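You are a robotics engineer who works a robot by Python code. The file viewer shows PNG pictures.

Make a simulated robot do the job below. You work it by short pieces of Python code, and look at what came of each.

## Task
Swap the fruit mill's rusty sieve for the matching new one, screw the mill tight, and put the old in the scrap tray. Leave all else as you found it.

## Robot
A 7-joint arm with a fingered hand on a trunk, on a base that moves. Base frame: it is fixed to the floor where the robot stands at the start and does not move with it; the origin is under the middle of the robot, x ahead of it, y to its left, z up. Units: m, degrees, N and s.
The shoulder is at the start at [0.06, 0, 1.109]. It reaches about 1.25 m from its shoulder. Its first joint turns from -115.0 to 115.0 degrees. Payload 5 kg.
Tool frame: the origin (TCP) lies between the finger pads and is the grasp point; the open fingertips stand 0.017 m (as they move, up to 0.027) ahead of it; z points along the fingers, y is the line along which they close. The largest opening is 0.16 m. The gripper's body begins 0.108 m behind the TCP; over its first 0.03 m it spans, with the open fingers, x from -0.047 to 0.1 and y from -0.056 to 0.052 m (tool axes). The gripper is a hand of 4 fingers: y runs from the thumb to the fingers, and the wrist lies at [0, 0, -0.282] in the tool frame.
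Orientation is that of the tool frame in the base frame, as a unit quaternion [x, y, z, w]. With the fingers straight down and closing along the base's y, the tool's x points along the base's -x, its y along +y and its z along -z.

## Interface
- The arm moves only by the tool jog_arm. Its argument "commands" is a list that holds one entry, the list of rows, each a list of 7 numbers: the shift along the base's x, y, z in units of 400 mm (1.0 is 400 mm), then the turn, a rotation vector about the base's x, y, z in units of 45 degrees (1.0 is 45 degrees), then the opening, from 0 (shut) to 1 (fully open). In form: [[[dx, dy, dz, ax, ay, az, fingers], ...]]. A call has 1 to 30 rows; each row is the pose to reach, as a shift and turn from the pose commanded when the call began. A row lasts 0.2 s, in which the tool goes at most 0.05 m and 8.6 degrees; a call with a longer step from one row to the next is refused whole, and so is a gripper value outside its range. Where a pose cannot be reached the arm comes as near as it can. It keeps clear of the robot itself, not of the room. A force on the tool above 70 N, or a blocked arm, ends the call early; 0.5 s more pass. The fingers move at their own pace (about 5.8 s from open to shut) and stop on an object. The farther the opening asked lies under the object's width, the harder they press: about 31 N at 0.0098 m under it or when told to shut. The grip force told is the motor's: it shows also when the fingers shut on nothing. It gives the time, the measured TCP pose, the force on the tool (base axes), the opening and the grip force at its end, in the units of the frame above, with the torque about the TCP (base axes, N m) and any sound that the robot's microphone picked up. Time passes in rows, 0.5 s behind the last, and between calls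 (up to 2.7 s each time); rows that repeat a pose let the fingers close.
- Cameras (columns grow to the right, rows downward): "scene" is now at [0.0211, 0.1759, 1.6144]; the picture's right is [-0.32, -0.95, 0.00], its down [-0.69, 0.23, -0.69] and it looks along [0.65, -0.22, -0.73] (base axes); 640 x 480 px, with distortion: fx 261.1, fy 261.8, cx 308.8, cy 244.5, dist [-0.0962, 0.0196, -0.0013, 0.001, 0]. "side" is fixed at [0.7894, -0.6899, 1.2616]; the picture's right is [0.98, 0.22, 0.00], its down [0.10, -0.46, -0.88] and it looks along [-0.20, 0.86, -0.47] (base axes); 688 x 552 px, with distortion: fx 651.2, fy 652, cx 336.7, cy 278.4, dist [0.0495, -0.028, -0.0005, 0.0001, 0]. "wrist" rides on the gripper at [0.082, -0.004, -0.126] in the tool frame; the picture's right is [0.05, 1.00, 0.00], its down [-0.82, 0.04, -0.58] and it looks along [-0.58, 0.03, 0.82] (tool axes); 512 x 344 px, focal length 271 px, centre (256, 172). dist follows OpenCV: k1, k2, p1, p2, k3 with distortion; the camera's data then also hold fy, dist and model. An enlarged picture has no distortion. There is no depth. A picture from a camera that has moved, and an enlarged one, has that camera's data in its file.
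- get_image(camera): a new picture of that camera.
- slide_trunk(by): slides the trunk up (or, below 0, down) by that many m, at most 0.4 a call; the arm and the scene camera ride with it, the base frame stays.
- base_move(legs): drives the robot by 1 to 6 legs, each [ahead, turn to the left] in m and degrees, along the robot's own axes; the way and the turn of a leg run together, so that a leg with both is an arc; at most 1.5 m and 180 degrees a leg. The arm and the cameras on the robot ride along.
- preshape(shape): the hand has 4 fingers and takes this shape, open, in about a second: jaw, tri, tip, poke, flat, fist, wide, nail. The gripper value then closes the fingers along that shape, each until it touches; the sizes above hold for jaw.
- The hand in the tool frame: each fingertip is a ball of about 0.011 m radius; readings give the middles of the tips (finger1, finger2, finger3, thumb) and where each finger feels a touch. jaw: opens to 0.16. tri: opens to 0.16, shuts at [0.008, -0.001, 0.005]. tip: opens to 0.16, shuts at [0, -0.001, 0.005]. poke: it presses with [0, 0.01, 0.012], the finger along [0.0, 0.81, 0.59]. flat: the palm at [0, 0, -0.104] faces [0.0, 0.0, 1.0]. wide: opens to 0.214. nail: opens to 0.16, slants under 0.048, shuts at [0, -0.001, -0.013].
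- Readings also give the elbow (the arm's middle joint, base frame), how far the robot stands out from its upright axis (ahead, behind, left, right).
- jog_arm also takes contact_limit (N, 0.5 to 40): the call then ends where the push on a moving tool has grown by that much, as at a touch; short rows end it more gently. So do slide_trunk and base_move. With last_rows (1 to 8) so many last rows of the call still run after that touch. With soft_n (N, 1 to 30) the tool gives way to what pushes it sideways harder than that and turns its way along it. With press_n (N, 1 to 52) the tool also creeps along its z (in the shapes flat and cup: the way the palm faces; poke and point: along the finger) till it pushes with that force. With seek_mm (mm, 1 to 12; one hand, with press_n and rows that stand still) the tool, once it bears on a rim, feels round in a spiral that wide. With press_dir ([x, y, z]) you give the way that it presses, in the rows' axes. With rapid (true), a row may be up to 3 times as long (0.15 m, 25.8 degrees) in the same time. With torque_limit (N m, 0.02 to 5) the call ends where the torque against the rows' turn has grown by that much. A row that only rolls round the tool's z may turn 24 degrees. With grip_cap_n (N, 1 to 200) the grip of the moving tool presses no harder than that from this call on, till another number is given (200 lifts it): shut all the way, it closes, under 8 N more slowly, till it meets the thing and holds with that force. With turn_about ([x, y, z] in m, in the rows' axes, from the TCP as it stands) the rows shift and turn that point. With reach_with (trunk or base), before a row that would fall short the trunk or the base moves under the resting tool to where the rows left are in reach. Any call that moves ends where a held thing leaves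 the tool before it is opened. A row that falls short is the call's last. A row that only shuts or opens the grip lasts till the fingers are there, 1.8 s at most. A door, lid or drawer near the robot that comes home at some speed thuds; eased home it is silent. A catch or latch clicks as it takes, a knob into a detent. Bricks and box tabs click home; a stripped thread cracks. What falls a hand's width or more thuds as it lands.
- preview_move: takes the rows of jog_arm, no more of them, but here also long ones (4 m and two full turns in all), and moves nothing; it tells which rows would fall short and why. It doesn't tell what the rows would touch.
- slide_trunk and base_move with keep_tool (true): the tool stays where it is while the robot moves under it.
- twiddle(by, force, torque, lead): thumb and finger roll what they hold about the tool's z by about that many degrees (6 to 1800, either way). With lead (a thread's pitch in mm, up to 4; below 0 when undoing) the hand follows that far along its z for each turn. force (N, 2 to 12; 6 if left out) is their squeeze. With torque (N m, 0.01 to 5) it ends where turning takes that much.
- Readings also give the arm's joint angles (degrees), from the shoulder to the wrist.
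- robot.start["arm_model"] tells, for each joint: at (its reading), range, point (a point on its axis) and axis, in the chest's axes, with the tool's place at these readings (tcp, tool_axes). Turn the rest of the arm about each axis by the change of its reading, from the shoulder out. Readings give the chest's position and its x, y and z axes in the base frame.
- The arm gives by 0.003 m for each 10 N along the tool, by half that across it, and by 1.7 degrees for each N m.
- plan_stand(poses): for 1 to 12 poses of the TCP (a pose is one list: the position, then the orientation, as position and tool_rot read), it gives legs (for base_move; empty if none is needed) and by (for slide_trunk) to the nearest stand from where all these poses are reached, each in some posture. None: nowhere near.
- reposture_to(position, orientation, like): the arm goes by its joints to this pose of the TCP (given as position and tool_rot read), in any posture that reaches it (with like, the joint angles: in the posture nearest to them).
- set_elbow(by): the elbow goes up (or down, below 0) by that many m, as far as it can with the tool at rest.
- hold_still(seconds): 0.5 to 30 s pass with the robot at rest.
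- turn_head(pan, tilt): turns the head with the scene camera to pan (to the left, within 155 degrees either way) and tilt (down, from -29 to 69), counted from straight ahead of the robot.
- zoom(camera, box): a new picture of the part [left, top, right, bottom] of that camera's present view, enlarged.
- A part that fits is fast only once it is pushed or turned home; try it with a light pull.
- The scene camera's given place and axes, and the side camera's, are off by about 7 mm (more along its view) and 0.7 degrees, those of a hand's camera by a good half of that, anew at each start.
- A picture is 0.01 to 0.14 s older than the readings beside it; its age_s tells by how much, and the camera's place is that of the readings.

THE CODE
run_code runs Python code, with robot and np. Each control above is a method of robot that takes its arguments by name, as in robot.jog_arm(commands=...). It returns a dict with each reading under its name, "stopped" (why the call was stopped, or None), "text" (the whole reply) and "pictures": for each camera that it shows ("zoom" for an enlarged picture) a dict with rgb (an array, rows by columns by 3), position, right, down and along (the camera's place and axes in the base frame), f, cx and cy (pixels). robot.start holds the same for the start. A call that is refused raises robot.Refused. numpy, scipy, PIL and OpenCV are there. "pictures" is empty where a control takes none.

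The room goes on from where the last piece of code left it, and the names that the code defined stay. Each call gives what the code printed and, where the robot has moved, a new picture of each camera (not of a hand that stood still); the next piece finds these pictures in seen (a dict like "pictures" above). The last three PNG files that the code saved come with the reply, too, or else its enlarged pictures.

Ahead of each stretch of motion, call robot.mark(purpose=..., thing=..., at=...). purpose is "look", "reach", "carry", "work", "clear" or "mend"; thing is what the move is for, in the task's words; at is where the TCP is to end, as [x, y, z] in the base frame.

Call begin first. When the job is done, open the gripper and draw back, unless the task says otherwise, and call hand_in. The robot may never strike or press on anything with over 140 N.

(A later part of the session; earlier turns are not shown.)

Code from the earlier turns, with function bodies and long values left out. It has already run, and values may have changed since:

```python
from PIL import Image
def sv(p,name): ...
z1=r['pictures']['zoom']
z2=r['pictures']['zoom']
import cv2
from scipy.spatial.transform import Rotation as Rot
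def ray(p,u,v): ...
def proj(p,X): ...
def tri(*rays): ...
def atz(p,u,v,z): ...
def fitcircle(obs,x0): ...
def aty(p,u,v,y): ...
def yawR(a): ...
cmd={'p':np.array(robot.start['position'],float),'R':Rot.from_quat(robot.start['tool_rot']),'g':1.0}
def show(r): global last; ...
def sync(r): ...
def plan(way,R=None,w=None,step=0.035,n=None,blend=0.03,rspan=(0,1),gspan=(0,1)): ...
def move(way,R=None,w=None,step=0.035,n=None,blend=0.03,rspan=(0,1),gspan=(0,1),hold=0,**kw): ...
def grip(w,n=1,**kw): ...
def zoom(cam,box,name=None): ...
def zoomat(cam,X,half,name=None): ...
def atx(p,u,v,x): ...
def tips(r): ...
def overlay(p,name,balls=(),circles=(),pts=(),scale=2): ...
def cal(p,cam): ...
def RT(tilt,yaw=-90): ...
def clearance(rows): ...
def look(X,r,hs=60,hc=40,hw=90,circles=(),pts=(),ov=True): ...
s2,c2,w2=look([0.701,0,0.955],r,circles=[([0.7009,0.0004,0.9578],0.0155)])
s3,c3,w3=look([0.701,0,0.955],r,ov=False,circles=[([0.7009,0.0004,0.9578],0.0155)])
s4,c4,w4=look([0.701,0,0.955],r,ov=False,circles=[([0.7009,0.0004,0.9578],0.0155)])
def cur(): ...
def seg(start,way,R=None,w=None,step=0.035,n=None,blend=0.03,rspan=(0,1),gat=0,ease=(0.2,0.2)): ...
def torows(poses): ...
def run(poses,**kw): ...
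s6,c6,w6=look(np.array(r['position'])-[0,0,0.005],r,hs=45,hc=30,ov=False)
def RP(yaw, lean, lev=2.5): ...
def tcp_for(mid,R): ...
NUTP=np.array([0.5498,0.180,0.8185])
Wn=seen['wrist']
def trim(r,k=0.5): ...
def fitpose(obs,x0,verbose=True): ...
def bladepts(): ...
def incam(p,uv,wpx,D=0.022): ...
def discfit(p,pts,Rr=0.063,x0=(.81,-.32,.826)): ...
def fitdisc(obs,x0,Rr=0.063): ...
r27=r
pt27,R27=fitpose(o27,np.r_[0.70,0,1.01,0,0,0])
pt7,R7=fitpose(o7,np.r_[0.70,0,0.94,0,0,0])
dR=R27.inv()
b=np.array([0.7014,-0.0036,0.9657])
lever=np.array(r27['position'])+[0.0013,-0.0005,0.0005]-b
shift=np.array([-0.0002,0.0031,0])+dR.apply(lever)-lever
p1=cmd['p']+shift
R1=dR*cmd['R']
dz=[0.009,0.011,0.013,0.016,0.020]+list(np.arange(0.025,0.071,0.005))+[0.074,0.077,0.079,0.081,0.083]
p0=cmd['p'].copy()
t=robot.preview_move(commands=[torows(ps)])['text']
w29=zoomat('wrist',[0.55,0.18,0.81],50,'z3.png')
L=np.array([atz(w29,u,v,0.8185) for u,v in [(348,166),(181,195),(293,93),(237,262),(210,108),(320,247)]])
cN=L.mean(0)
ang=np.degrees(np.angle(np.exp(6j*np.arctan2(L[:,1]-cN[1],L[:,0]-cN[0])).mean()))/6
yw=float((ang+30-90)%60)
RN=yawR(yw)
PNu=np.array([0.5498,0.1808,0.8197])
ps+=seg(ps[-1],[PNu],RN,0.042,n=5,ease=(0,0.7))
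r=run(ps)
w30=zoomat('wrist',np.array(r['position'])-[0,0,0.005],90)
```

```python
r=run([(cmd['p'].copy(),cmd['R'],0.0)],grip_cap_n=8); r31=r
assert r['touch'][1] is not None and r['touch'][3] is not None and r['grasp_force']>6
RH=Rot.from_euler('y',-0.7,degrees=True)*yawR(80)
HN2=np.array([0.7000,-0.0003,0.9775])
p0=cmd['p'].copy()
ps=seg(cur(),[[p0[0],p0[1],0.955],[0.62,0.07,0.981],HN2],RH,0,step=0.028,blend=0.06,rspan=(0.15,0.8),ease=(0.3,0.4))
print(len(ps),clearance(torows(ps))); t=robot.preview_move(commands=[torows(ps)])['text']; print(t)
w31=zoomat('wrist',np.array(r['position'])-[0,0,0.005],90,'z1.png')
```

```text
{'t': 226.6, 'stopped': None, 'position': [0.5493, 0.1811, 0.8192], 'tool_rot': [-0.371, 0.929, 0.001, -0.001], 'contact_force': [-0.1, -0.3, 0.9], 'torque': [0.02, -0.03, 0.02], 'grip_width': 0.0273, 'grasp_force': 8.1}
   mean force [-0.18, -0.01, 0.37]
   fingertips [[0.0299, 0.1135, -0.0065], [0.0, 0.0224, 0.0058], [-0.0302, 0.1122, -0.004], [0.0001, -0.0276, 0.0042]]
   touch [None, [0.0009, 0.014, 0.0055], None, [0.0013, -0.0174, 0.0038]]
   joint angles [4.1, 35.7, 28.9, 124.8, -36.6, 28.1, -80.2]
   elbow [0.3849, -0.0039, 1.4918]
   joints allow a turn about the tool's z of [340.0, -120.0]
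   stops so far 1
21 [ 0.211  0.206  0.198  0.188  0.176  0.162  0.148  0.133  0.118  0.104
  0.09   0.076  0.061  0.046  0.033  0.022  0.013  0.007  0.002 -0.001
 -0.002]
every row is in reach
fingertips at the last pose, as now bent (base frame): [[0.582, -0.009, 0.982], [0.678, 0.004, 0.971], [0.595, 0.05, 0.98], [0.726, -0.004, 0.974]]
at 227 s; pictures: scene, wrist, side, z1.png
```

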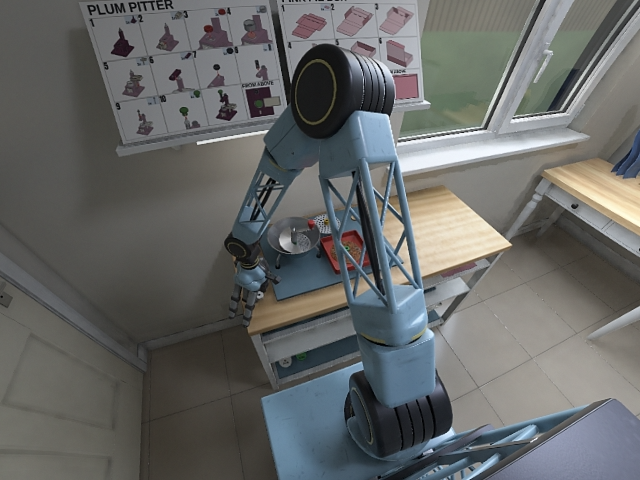

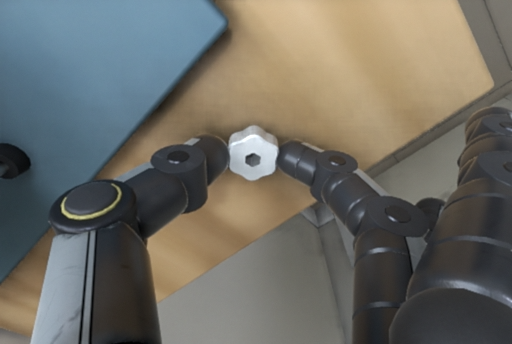

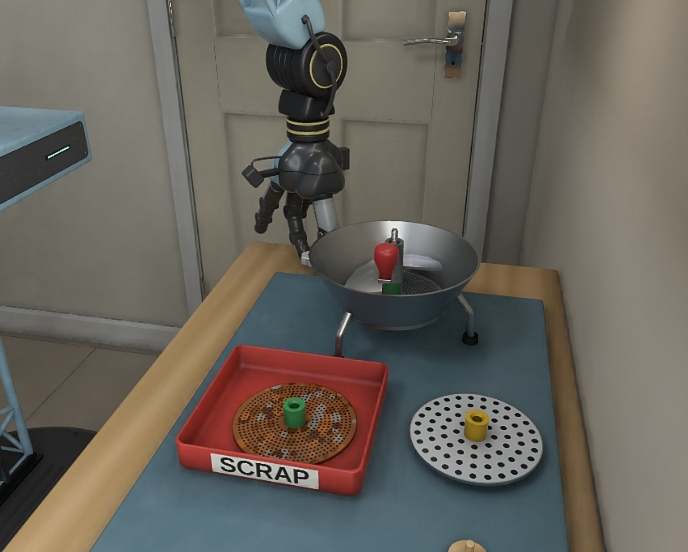

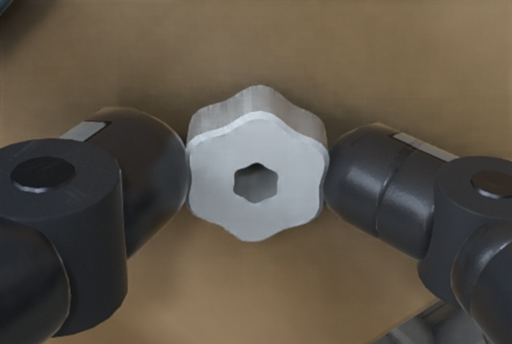

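```python
RH=Rot.from_euler('y',-1.7,degrees=True)*yawR(80)
HN2=np.array([0.6982,0.001,0.9768])
ps=seg(cur(),[[p0[0],p0[1],0.955],[0.62,0.07,0.981],HN2],RH,0,step=0.028,blend=0.06,rspan=(0.15,0.8),ease=(0.3,0.4))
print(len(ps),clearance(torows(ps)).min()); assert clearance(torows(ps)).min()>=0.003
robot.mark(purpose='carry',thing="the mill's nut",at=[0.6985,0.001,0.965])
r=run(ps); trim(r); r32=r
s32,c32,w32=look([0.701,0,0.962],r,ov=False)
```

```text
21 0.003
{'t': 231.2, 'stopped': None, 'position': [0.6974, 0.0021, 0.9767], 'tool_rot': [-0.641, 0.768, -0.01, 0.012], 'contact_force': [-0.5, 0.3, -0.5], 'torque': [0.01, 0.02, -0.01], 'grip_width': 0.0271, 'grasp_force': 8.1}
   fingertips [[0.0302, 0.0944, 0.0044], [0.0, 0.0224, 0.0058], [-0.0301, 0.102, 0.0017], [0.0001, -0.0276, 0.0042]]
   touch [None, [0.0009, 0.0142, 0.0059], None, [0.0013, -0.0163, 0.0041]]
   joint angles [35.3, 34.2, 47.0, 106.1, -31.7, 51.6, -143.2]
   elbow [0.3277, -0.1502, 1.503]
   joints allow a turn about the tool's z of [360.0, -50.0]
   stops so far 1
off mm [-0.8  1.1 -0.1]
at 231 s; pictures: scene, wrist, side, z1.png, z2.png, z3.png
```

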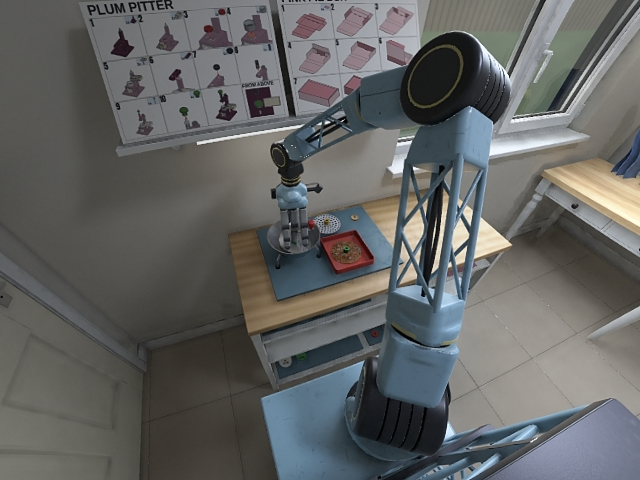

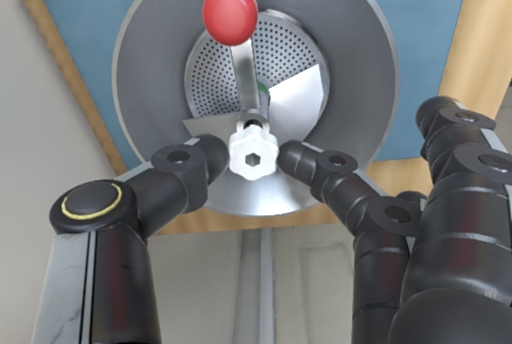

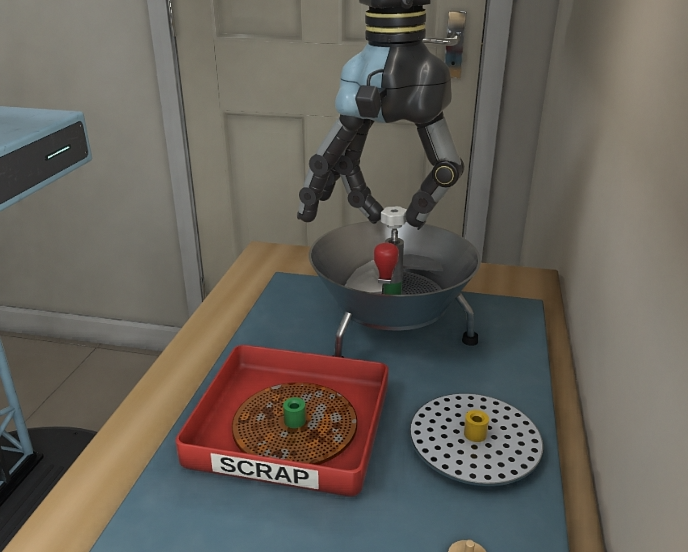

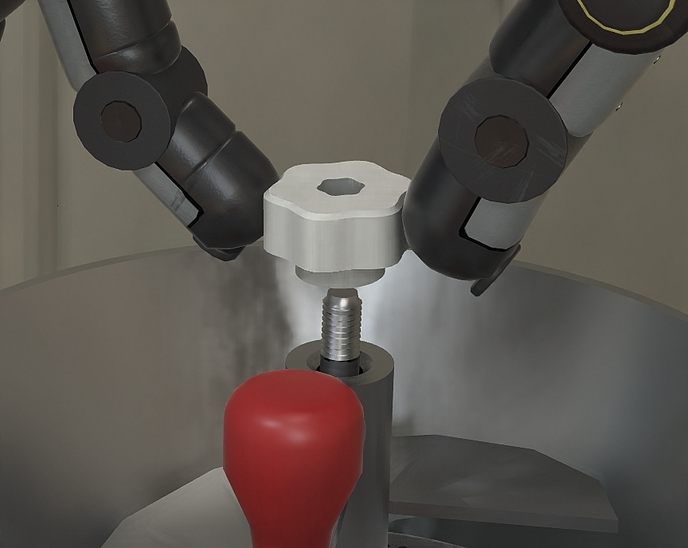

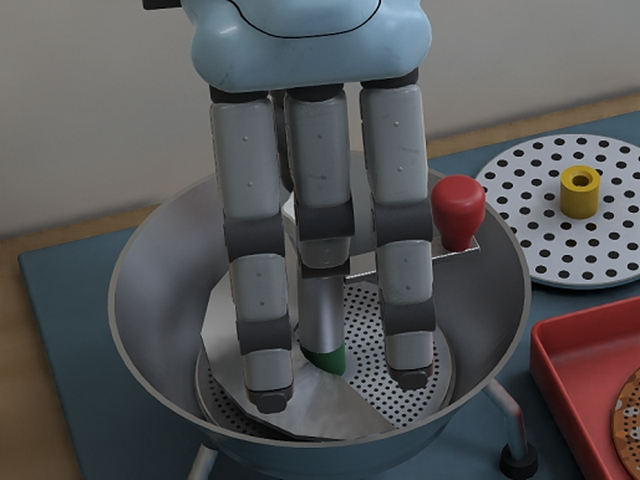

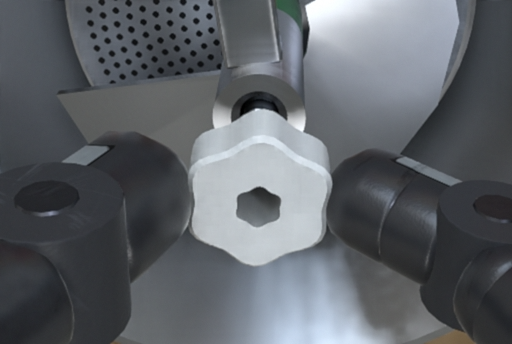

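```python
nt=tri(ray(s32,341,186),ray(w32,258.5,207)); st=tri(ray(s32,340,363),ray(w32,259,114.5)); print(nt,st,nt[0]-st[0])
print('by side at y=post',aty(s32,341,186,-0.0005),aty(s32,340,272,-0.0005),aty(s32,342.5,291,-0.0005))
print('kinematic nut',np.array(r32['position'])+Rot.from_quat(r32['tool_rot']).apply([0.001,-0.0013,0.005]))
```

```text
(array([ 0.7   , -0.0012,  0.9772]), [0.0001, 0.0001]) (array([ 0.7014, -0.0017,  0.9386]), [0.0001, 0.0001]) [-0.0014  0.0005  0.0386]
by side at y=post [ 6.999e-01 -5.000e-04  9.769e-01] [ 7.005e-01 -5.000e-04  9.582e-01] [ 7.012e-01 -5.000e-04  9.541e-01]
kinematic nut [6.98655806e-01 8.83775097e-04 9.71736760e-01]
at 231 s; pictures: none, as the robot has not moved
```

```python
p0=cmd['p'].copy(); ps=[]
for d in (0.002,0.004,0.006,0.008,0.010,0.012,0.0135,0.015,0.0165,0.018):
    k=min(1,d/0.008); tl=1.7*(1-k)+0.2*k
    ps.append((p0+[0.0007+0.0005*k,-0.0004,-d],Rot.from_euler('y',-tl,degrees=True)*yawR(80),0.0))
print(clearance(torows(ps)))
robot.mark(purpose='carry',thing="the mill's nut",at=(p0+[0.0012,-0.0004,-0.0137]).tolist())
r=run(ps,contact_limit=3); r33=r
s33,c33,w33=look([0.701,0,0.955],r,ov=False,circles=[([0.7009,0.0004,0.9578],0.0155)])
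```

```text
[0.003 0.003 0.003 0.003 0.005 0.006 0.008 0.009 0.01  0.011]
{'t': 233.5, 'stopped': "stopped in row 9: the force on the tool changed by as much as was asked; the commanded pose now lies on the row's line, as far along as the tool got", 'position': [0.6988, 0.0003, 0.9639], 'tool_rot': [-0.641, 0.768, -0.001, 0.002], 'contact_force': [-0.9, -1.1, 1.8], 'torque': [-0.03, 0.02, -0.02], 'grip_width': 0.027, 'grasp_force': 7.4}
   fingertips [[0.0302, 0.0944, 0.0044], [0.0, 0.0224, 0.0058], [-0.0301, 0.102, 0.0017], [0.0001, -0.0276, 0.0042]]
   touch [None, [0.0007, 0.0135, 0.0075], None, [0.0016, -0.0169, 0.0036]]
   joint angles [34.2, 35.9, 46.1, 105.2, -32.2, 52.5, -143.0]
   elbow [0.3369, -0.1529, 1.4921]
   joints allow a turn about the tool's z of [360.0, -50.0]
   stops so far 1
   stopped in row 9 the force on the tool changed by as much as was asked; the commanded pose now lies on the row's line, as far along as the tool got
at 233 s; pictures: scene, wrist, side, z1.png, z2.png, z3.png
```

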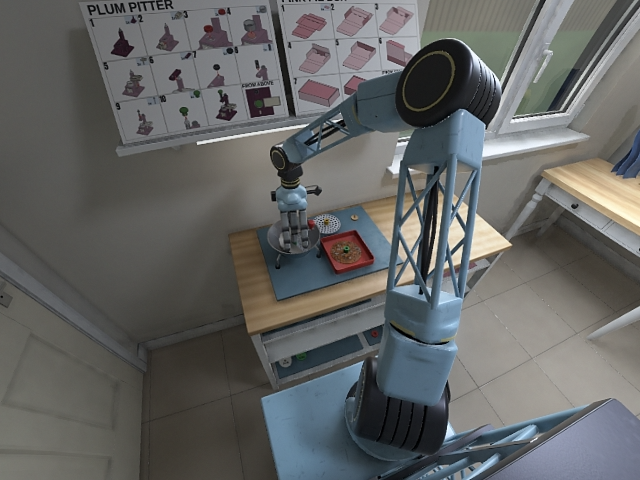

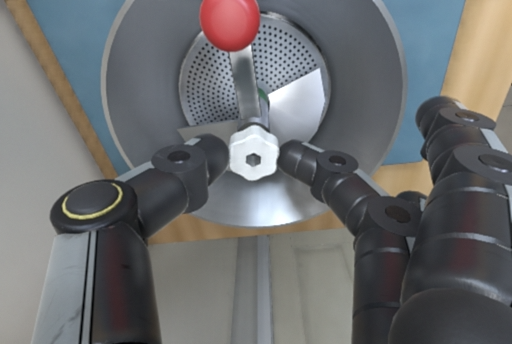

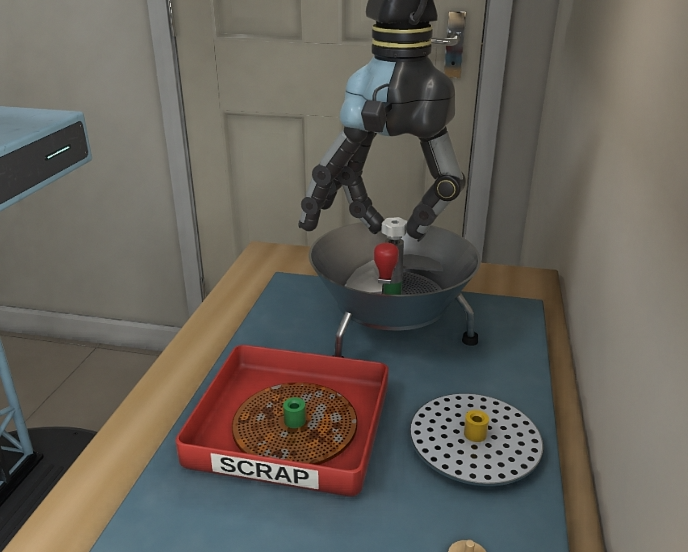

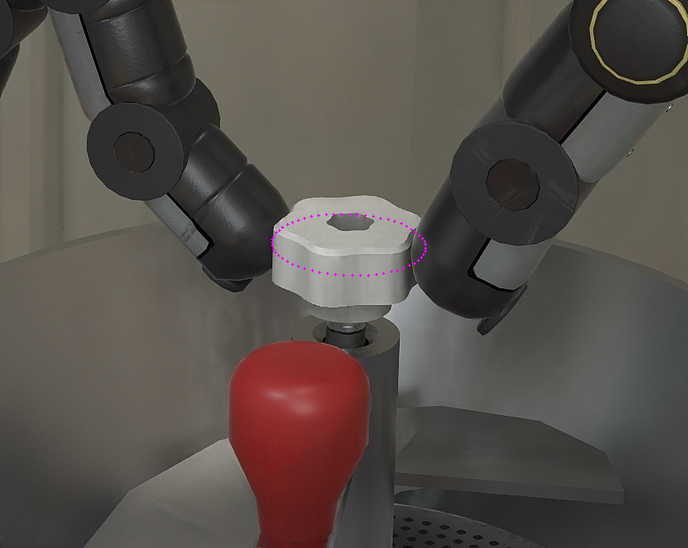

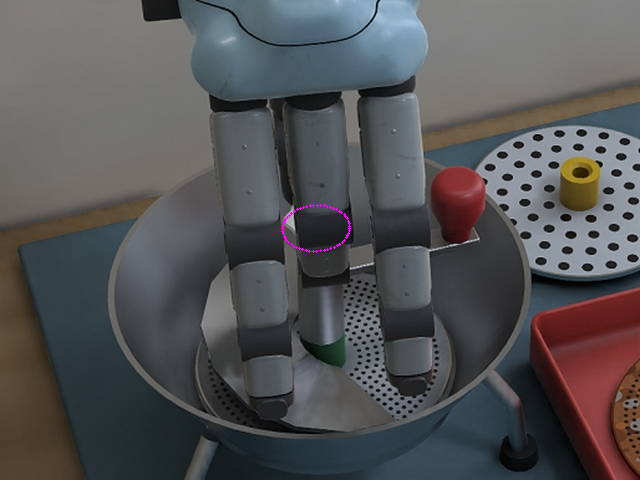

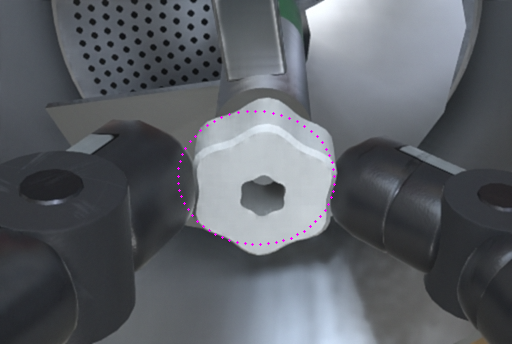

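```python
robot.mark(purpose='work',thing="the mill's nut",at=[0.699,0.0005,0.958])
r=robot.twiddle(by=1800,force=8,torque=0.2,lead=1.25); print(r['text']); r34=r
s34,c34,w34=look([0.701,0,0.955],r,ov=False,circles=[([0.7009,0.0004,0.9578],0.0155)])
```

```text
t: 292.0
position: [0.6996, -0.0004, 0.9577]
tool_rot: [0.901, -0.434, 0.003, -0.01]
contact_force: [-0.6, 0.0, -0.3]
mean force: [-0.1, -0.15, -0.21]
torque: [0.02, 0.0, 0.04]
grip_width: 0.0373
grasp_force: 0.1
shape: tip
fingertips: [[0.0298, 0.122, -0.0137], [0.0001, 0.03, 0.0055], [-0.0296, 0.1223, -0.0134], [0.0002, -0.0309, 0.0041]]
joint angles: [-23.8, 31.6, -31.4, 105.7, 22.7, 48.0, 122.3]
elbow: [0.3391, 0.0989, 1.5134]
trunk travel left (down, up): [-0.463, 0.527]
robot x, y, heading: [0.003, -0.0013, -0.3]
stands out: [0.776, 0.31, 0.35, 0.35]
chest position: [-0.0003, 0.0001, 1.1082]
chest axes: [[1.0, 0.0, -0.0001], [0.0, 1.0, -0.0001], [0.0001, 0.0001, 1.0]]
head pan, tilt: [-18.8, 46.6]
stops so far: 1
fingers rolled: 1210.0
strokes: 7
at 292 s; pictures: scene, wrist, side, z1.png, z2.png, z3.png
```

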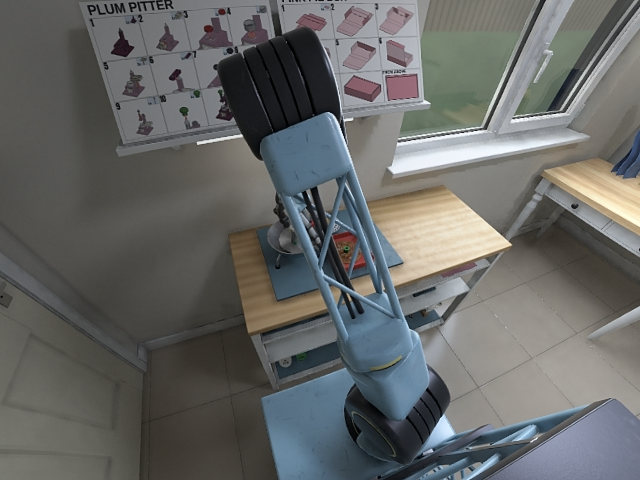

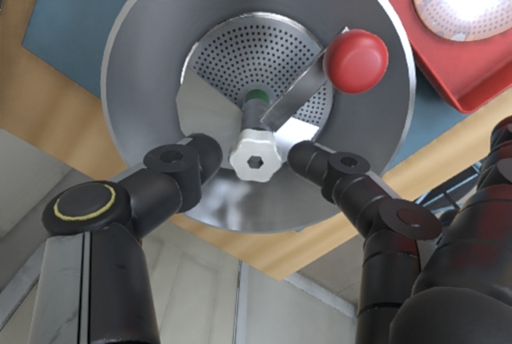

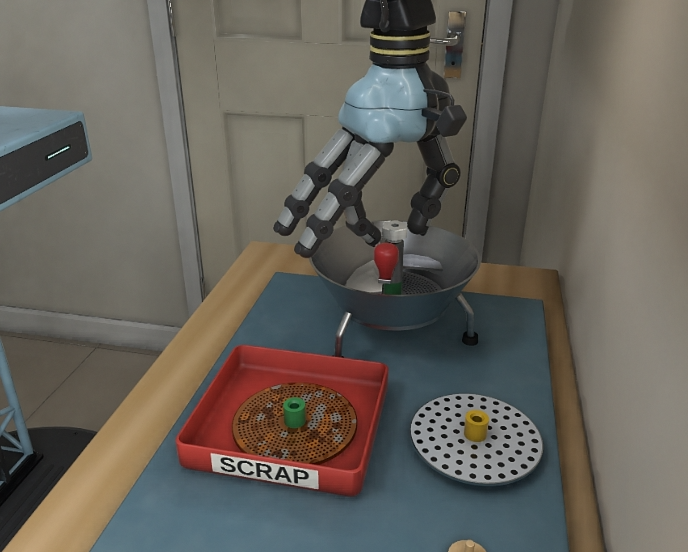

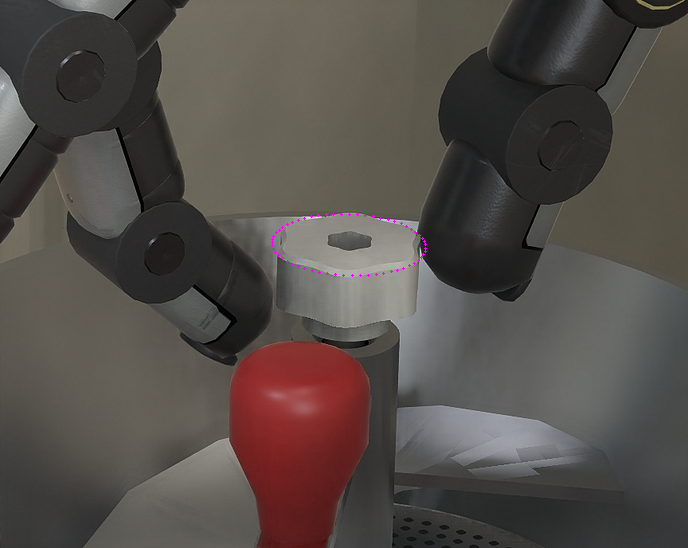

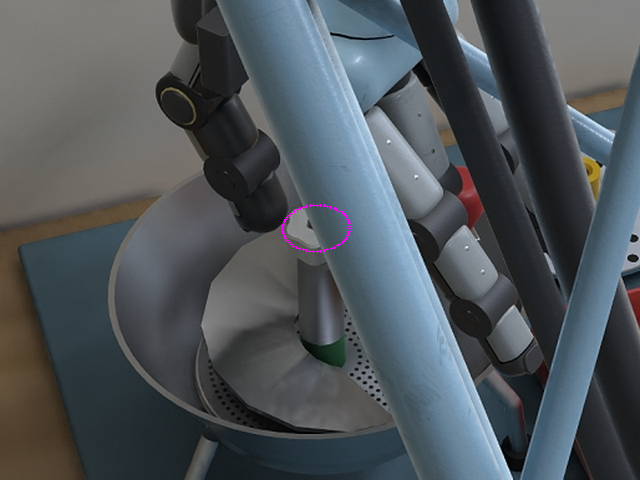

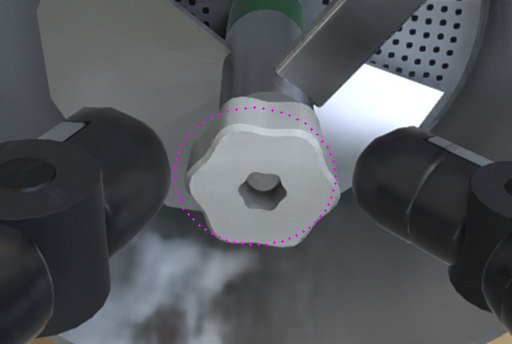

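```python
robot.mark(purpose='work',thing="the mill's nut",at=[0.6996,-0.0004,0.9565])
r=robot.twiddle(by=720,force=8,torque=0.2,lead=1.25); print(r['text']); r35=r
s35,c35,w35=look([0.701,0,0.955],r,ov=False,circles=[([0.7009,0.0004,0.9578],0.0155)])
im=np.hstack([s2['rgb'][180:400,240:460],s35['rgb'][180:400,240:460]]); Image.fromarray(im).resize((1320,660),Image.BICUBIC).save('z2.png')
```

```text
t: 323.1
position: [0.7007, 0.0007, 0.9566]
tool_rot: [0.703, 0.711, 0.011, 0.001]
contact_force: [0.1, 0.8, -0.6]
mean force: [-0.09, 0.32, 0.08]
torque: [0.0, 0.01, 0.01]
grip_width: 0.0329
grasp_force: 0.0
shape: tip
fingertips: [[0.0313, 0.1201, -0.0109], [-0.0004, 0.0278, 0.0069], [-0.0296, 0.1221, -0.0121], [-0.0008, -0.0304, 0.0042]]
joint angles: [1.4, 28.3, 1.3, 105.9, 0.3, 44.9, -1.2]
elbow: [0.3319, -0.0058, 1.5296]
trunk travel left (down, up): [-0.463, 0.527]
robot x, y, heading: [0.003, -0.0013, -0.3]
stands out: [0.837, 0.31, 0.35, 0.35]
chest position: [-0.0003, 0.0001, 1.1082]
chest axes: [[1.0, 0.0, -0.0001], [0.0, 1.0, -0.0001], [0.0001, 0.0001, 1.0]]
head pan, tilt: [-18.8, 46.6]
stops so far: 1
fingers rolled: 277.0
strokes: 4
stopped: the twist at the wrist rose to the torque asked for
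at 323 s; pictures: scene, wrist, side, z1.png, z3.png, z2.png
```

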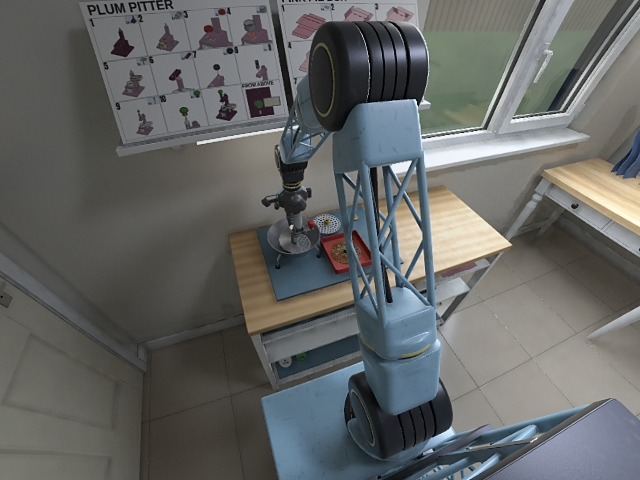

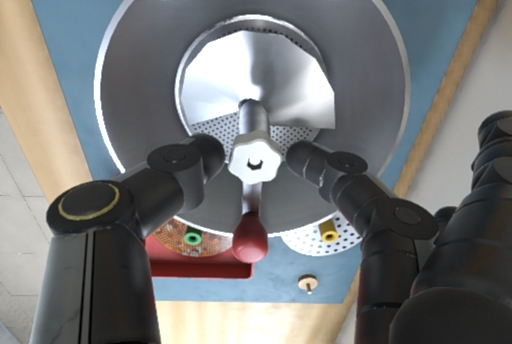

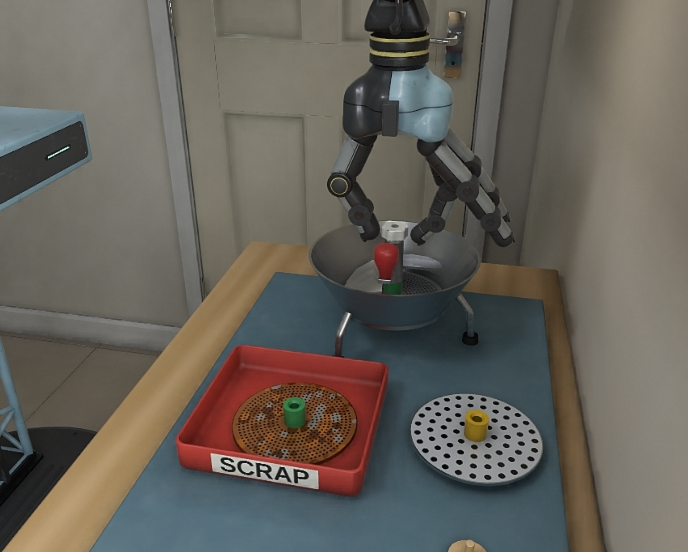

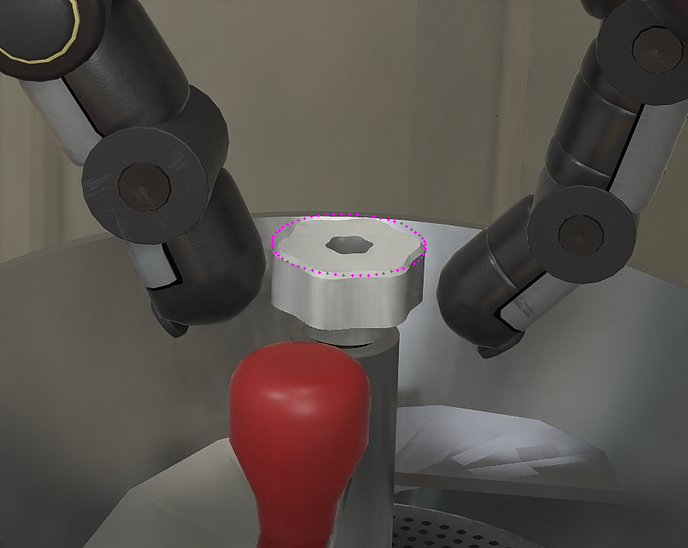

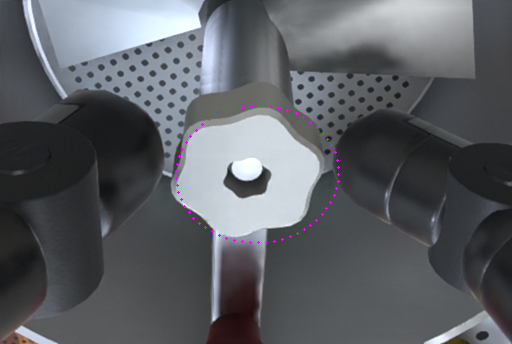

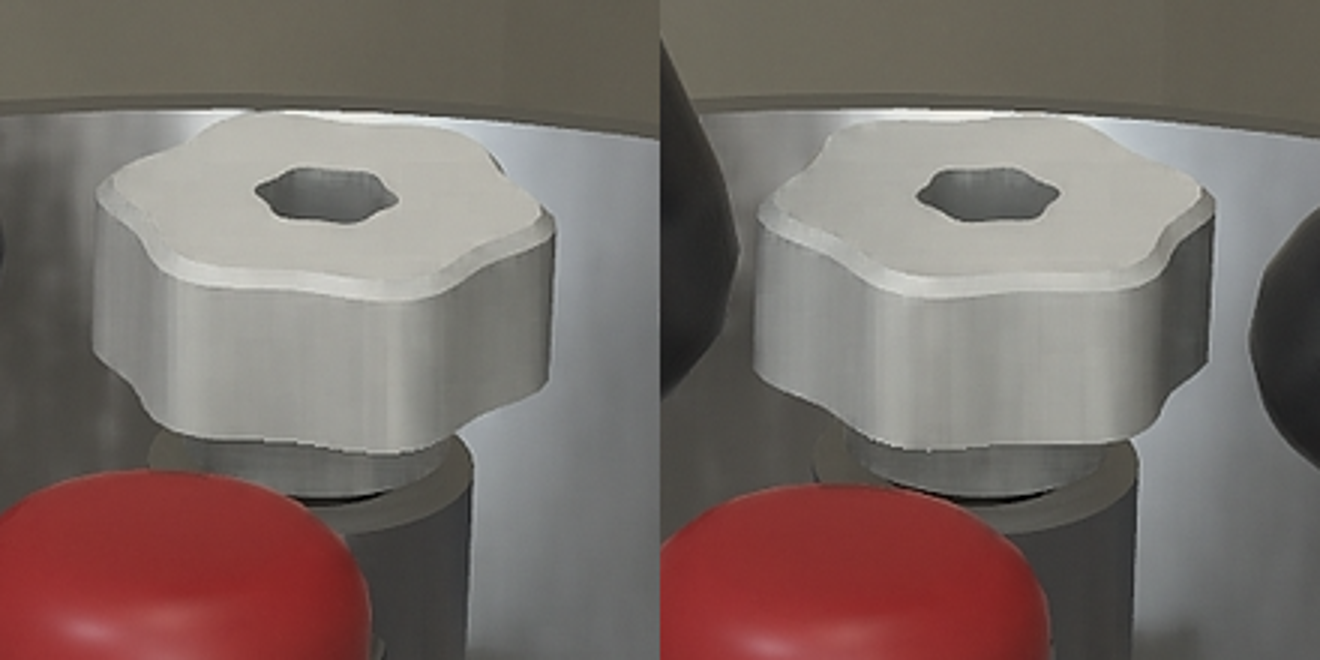

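```python
def holec(p):
    g=p['rgb'][228:262,318:382].astype(float).mean(2); bg=np.median(np.r_[g[1],g[-2]])
    G=cv2.resize(g,None,fx=8,fy=8,interpolation=cv2.INTER_LINEAR); out=[]
    for k in (0.86,0.89,0.92):
        m=(G<bg*k).astype(np.uint8); n,lab,st_,ce=cv2.connectedComponentsWithStats(m); i=lab[17*8,32*8]; out.append(((ce[i]/8)+[318,228]).round(2))
    return out
for n,p in (('start',s2),('-360',s3),('-1280',s4),('placed',s33),('+1210',s34),('now',s35)): print(n,p['cx'],p['cy'],holec(p))
def lobes(p,z,c):
    g=p['rgb'].astype(np.float32).mean(2); th=np.radians(np.arange(0,360,2.)); rs=np.arange(0.002,0.0065,0.00005); out=[]
    for t in th:
        uv=proj(p,[[c[0]+q*np.cos(t),c[1]+q*np.sin(t),z] for q in rs]).astype(np.float32); v=cv2.remap(g,uv[:,:1],uv[:,1:],cv2.INTER_LINEAR)[:,0]
        out.append(rs[np.argmax(np.gradient(v))])
    return np.degrees(np.angle(np.sum(np.array(out)*np.exp(6j*th))))/6
for n,p in (('start',s2),('-360',s3),('-1280',s4),('placed',s33),('+1210',s34),('now',s35)):
    c=aty(p,*(holec(p)[1]-0.44),-0.0005); print(n,c,round(lobes(p,c[2],c),1))
```

```text
start 18.669667770751783 526.3381561778581 [array([348.7 , 245.18]), array([348.71, 245.18]), array([348.73, 245.17])]
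-360 18.669667770751783 526.3381561778581 [array([348.98, 239.52]), array([348.99, 239.51]), array([349.01, 239.49])]
-1280 18.669667770751783 526.3381561778581 [array([349.87, 246.3 ]), array([349.85, 246.34]), array([349.28, 246.73])]
placed 18.669667770751783 526.3381561778581 [array([349.86, 245.54]), array([349.85, 245.52]), array([349.8 , 245.27])]
+1210 18.669667770751783 526.3381561778581 [array([349.5 , 240.93]), array([349.49, 240.9 ]), array([349.48, 240.87])]
now 18.669667770751783 526.3381561778581 [array([349.22, 245.03]), array([349.22, 245.02]), array([349.22, 245.01])]
start [ 7.01e-01 -5.00e-04  9.58e-01] 0.2
-360 [ 7.010e-01 -5.000e-04  9.592e-01] -4.0
-1280 [ 7.013e-01 -5.000e-04  9.578e-01] -1.8
placed [ 7.013e-01 -5.000e-04  9.579e-01] -24.1
+1210 [ 7.011e-01 -5.000e-04  9.589e-01] -23.8
now [ 7.011e-01 -5.000e-04  9.580e-01] 19.4
at 323 s; pictures: none, as the robot has not moved
```

```python
def edge(p,us,v0,v1):
    g=p['rgb'].astype(float).mean(2); out=[]
    for u in us:
        col=g[v0:v1,u]; d=np.abs(np.diff(col)); i=np.argmax(d); a,b_=max(0,i-2),min(len(d),i+3); out.append(v0+np.sum(np.arange(a,b_)*d[a:b_])/d[a:b_].sum())
    return np.array(out)
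zz=zoom('side',[295,200,495,360],'z1.png'); zz2=zoom('side',[345,210,455,300],'z2.png')
def shift(a,b_,box):
    l,t,rr,bb=box; A=a['rgb'][t:bb,l:rr].astype(np.float32).mean(2); B=b_['rgb'][t:bb,l:rr].astype(np.float32).mean(2)
    Wm=np.eye(2,3,dtype=np.float32); cc,Wm=cv2.findTransformECC(A,B,Wm,cv2.MOTION_TRANSLATION,(3,200,1e-7),None,3); return round(cc,3),Wm[:,2].round(2)
for nm,box in (('right foot',(560,430,645,510)),('left leg',(125,375,210,500)),('right leg',(545,315,630,440)),('near rim',(400,305,540,335))): print(nm,shift(z1,zz,box))
print('hole',shift(z2,zz2,(280,80,345,115)),'near rim',shift(z2,zz2,(240,500,350,540)),z2['f'],z1['f'])
```

```text
right foot (0.992, array([ 0.26, -0.17], dtype=float32))
left leg (0.995, array([ 0.39, -0.21], dtype=float32))
right leg (0.973, array([ 0.18, -0.14], dtype=float32))
near rim (0.524, array([ 2.01, -0.83], dtype=float32))
hole (0.945, array([ 0.62, -0.1 ], dtype=float32)) near rim (0.969, array([7.78, 0.  ], dtype=float32)) 3969.1 2234.9
at 323 s; pictures: z1.png, z2.png
```

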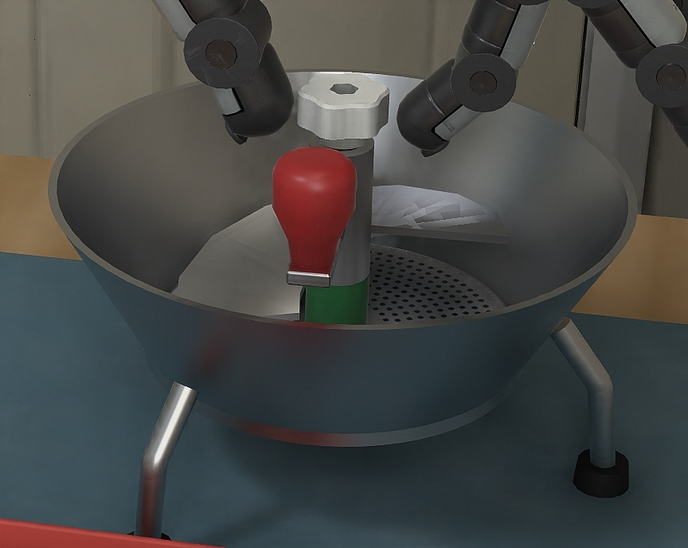

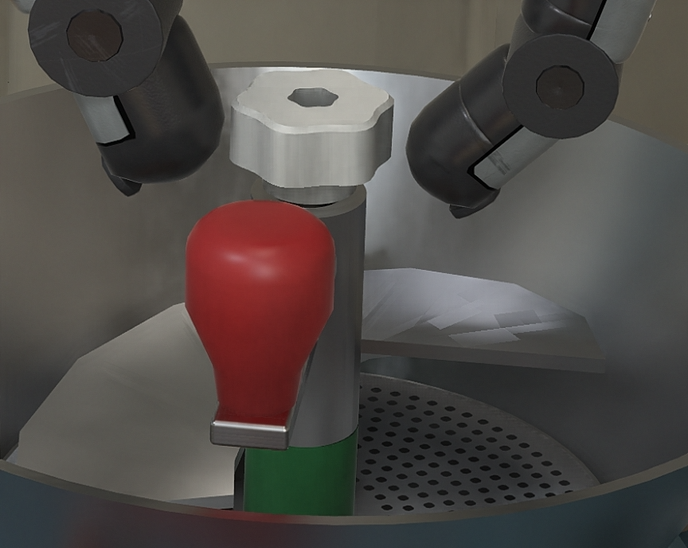

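```python
robot.mark(purpose='work',thing="the mill's nut",at=[0.7007,0.0007,0.9565])
r=robot.twiddle(by=40,force=12,torque=0.4,lead=1.25); print(r['text']); r36=r
s36,c36,w36=look([0.701,0,0.955],r,ov=False)
c=aty(s36,*(holec(s36)[1]-0.44),-0.0005); print(holec(s36),round(lobes(s36,c[2],c),1))
zz=zoom('side',[295,200,495,360])
for nm,box in (('right foot',(560,430,645,510)),('left leg',(125,375,210,500))): print(nm,shift(z1,zz,box))
```

```text
t: 329.0
position: [0.6953, -0.0051, 0.9555]
tool_rot: [0.902, 0.431, 0.01, -0.003]
contact_force: [0.3, 1.1, -0.7]
mean force: [0.66, 0.22, 0.08]
torque: [-0.01, 0.02, 0.01]
grip_width: 0.035
grasp_force: 0.0
shape: tip
fingertips: [[0.0304, 0.122, -0.013], [0.0002, 0.0288, 0.0058], [-0.0303, 0.123, -0.0135], [-0.0008, -0.0304, 0.0042]]
joint angles: [-5.7, 28.2, -8.2, 106.4, 6.6, 45.0, 32.8]
elbow: [0.3346, 0.0191, 1.5286]
trunk travel left (down, up): [-0.463, 0.527]
robot x, y, heading: [0.003, -0.0013, -0.3]
stands out: [0.828, 0.31, 0.35, 0.35]
chest position: [-0.0003, 0.0001, 1.1082]
chest axes: [[1.0, 0.0, -0.0001], [0.0, 1.0, -0.0001], [0.0001, 0.0001, 1.0]]
head pan, tilt: [-18.8, 46.6]
stops so far: 1
fingers rolled: 40.0
strokes: 1
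[array([349.37, 244.99]), array([349.38, 244.97]), array([349.4 , 244.96])] 19.2
right foot (0.989, array([ 0.31, -0.18], dtype=float32))
left leg (0.995, array([ 0.41, -0.22], dtype=float32))
at 329 s; pictures: scene, wrist, side, z1.png, z2.png, z3.png
```

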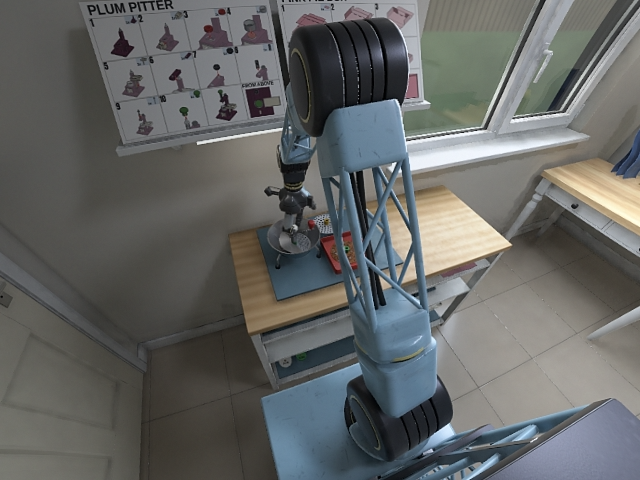

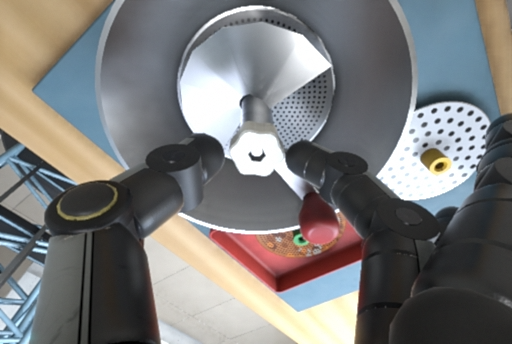

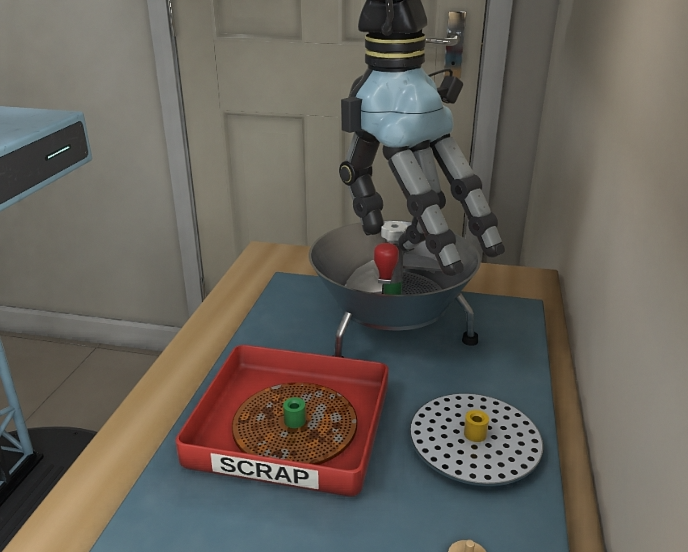

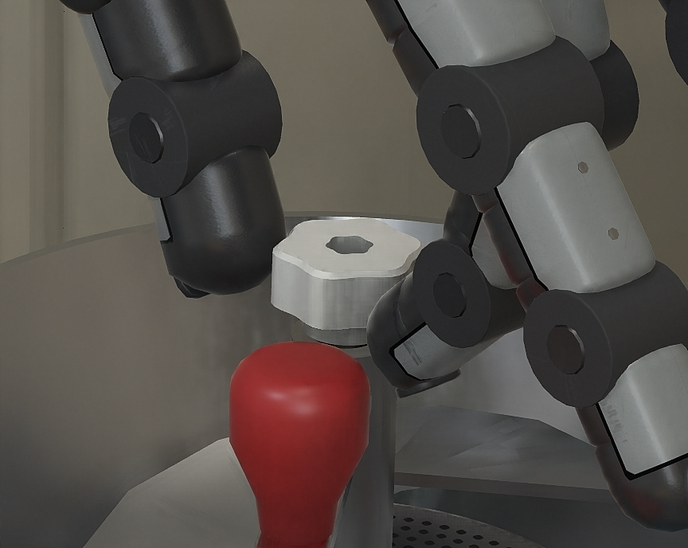

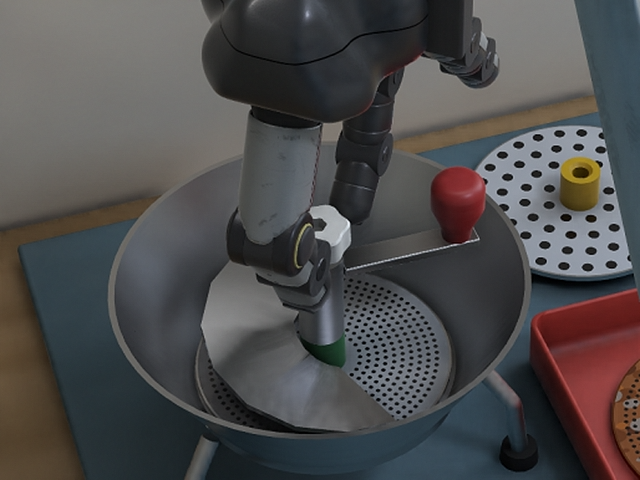

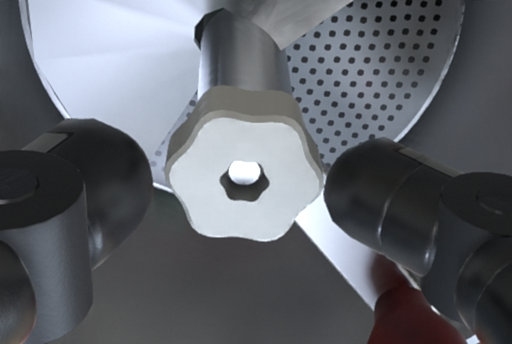

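```python
sync(r36); cmd['g']=0.035/0.16
p0=cmd['p'].copy(); Rt=Rot.from_euler('y',-5,degrees=True)*cmd['R']
END=np.array([0.52,0.14,1.05])
ps=[(p0,cmd['R'],0.055/0.16)]
ps+=seg(ps[-1],[p0+[0,0,0.029]],Rt,0.055,n=4,ease=(0.5,0.2),rspan=(0,0.8))
ps+=seg(ps[-1],[p0+[-0.04,0.02,0.05],END],yawR(-100),0.16,n=15,ease=(0.25,0.35),rspan=(0.3,1),gat=0.1)
print(len(ps),clearance(torows(ps))); t=robot.preview_move(commands=[torows(ps)])['text']; print(t)
assert 'every row is in reach' in t and clearance(torows(ps)).min()>0.01
robot.mark(purpose='clear',thing="the mill's nut",at=END.tolist())
r=run(ps)
zf=zoom('side',[295,200,495,360],'z1.png'); zoom('scene',[240,185,420,320],'z2.png'); zoom('side',[160,320,560,552],'z3.png');
```

```text
20 [0.018 0.018 0.018 0.021 0.018 0.02  0.025 0.035 0.048 0.062 0.072 0.083
 0.094 0.105 0.117 0.128 0.136 0.143 0.147 0.148]
every row is in reach
fingertips at the last pose, as now bent (base frame): [[0.646, 0.149, 1.064], [0.548, 0.136, 1.045], [0.636, 0.09, 1.064], [0.491, 0.146, 1.046]]
{'t': 333.8, 'stopped': None, 'position': [0.5211, 0.1404, 1.0506], 'tool_rot': [0.767, 0.641, 0.0, -0.001], 'contact_force': [-0.5, -0.1, 0.7], 'torque': [0.0, -0.03, 0.06], 'grip_width': 0.1595, 'grasp_force': 0.0}
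   fingertips [[0.0304, 0.125, -0.0144], [0.0, 0.0907, 0.0064], [-0.0304, 0.1227, -0.0121], [-0.0003, -0.0933, 0.0042]]
   joint angles [-17.2, 6.9, -0.3, 123.6, 0.2, 49.5, 27.0]
   elbow [0.1578, 0.0302, 1.5972]
   joints allow a turn about the tool's z of [150.0, -200.0]
   stops so far 1
at 334 s; pictures: scene, wrist, side, z1.png, z2.png, z3.png
```

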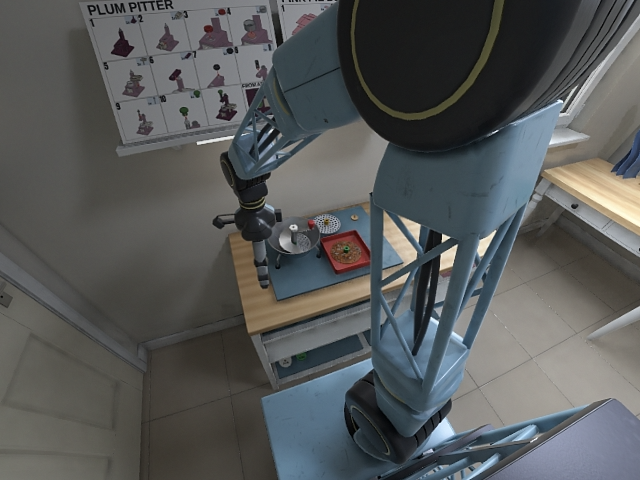

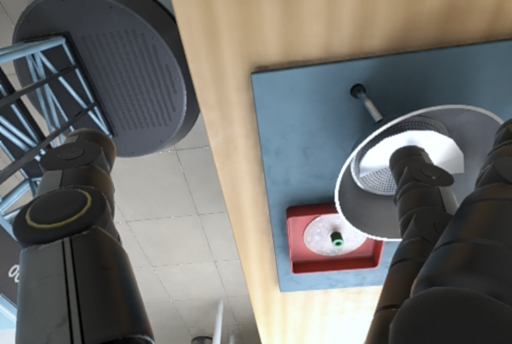

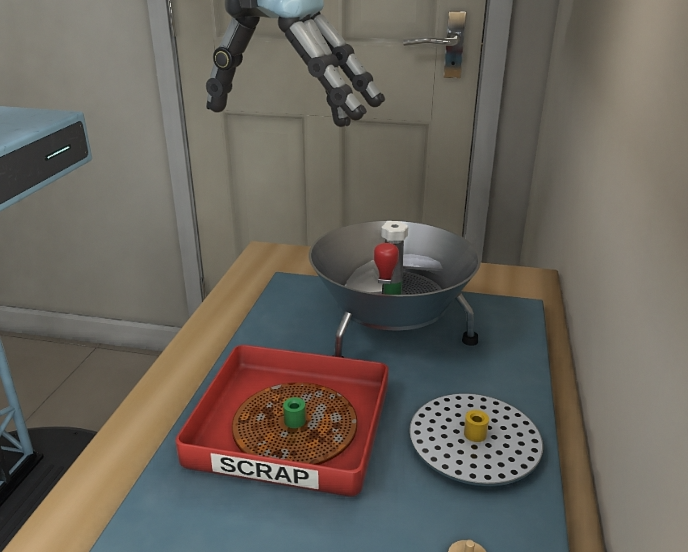

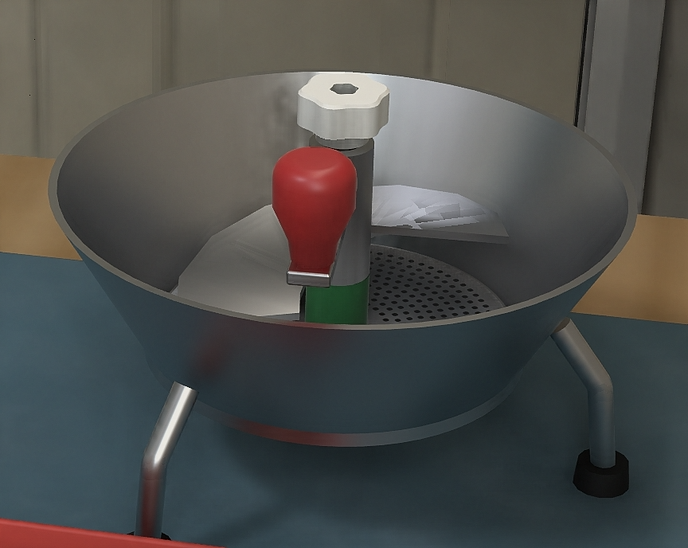

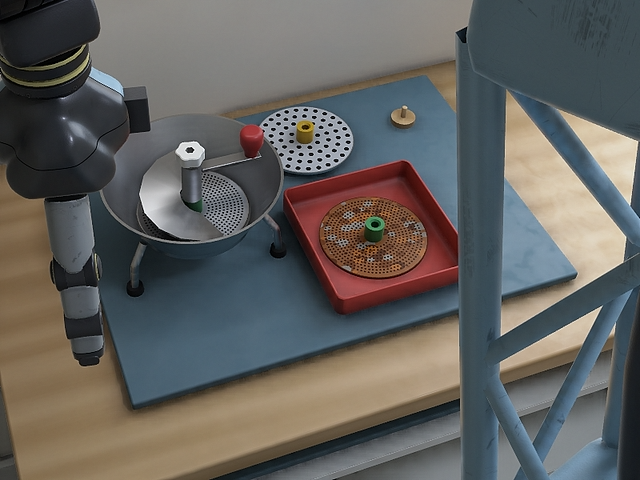

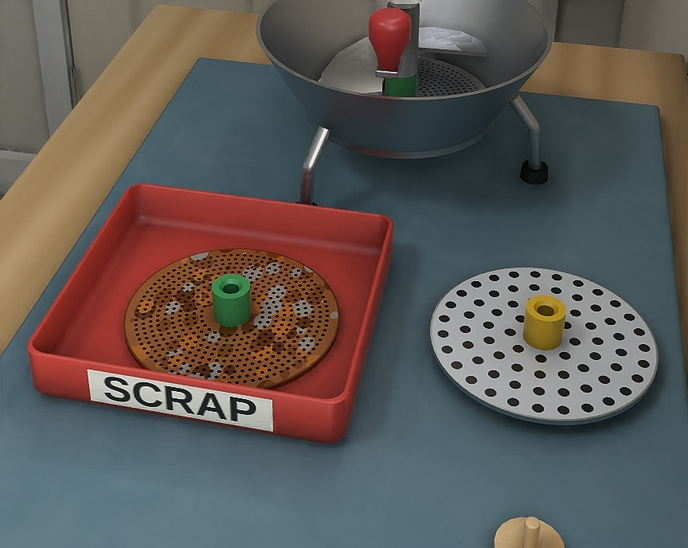

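Request:
hand_in()

```text
Handed in.
```

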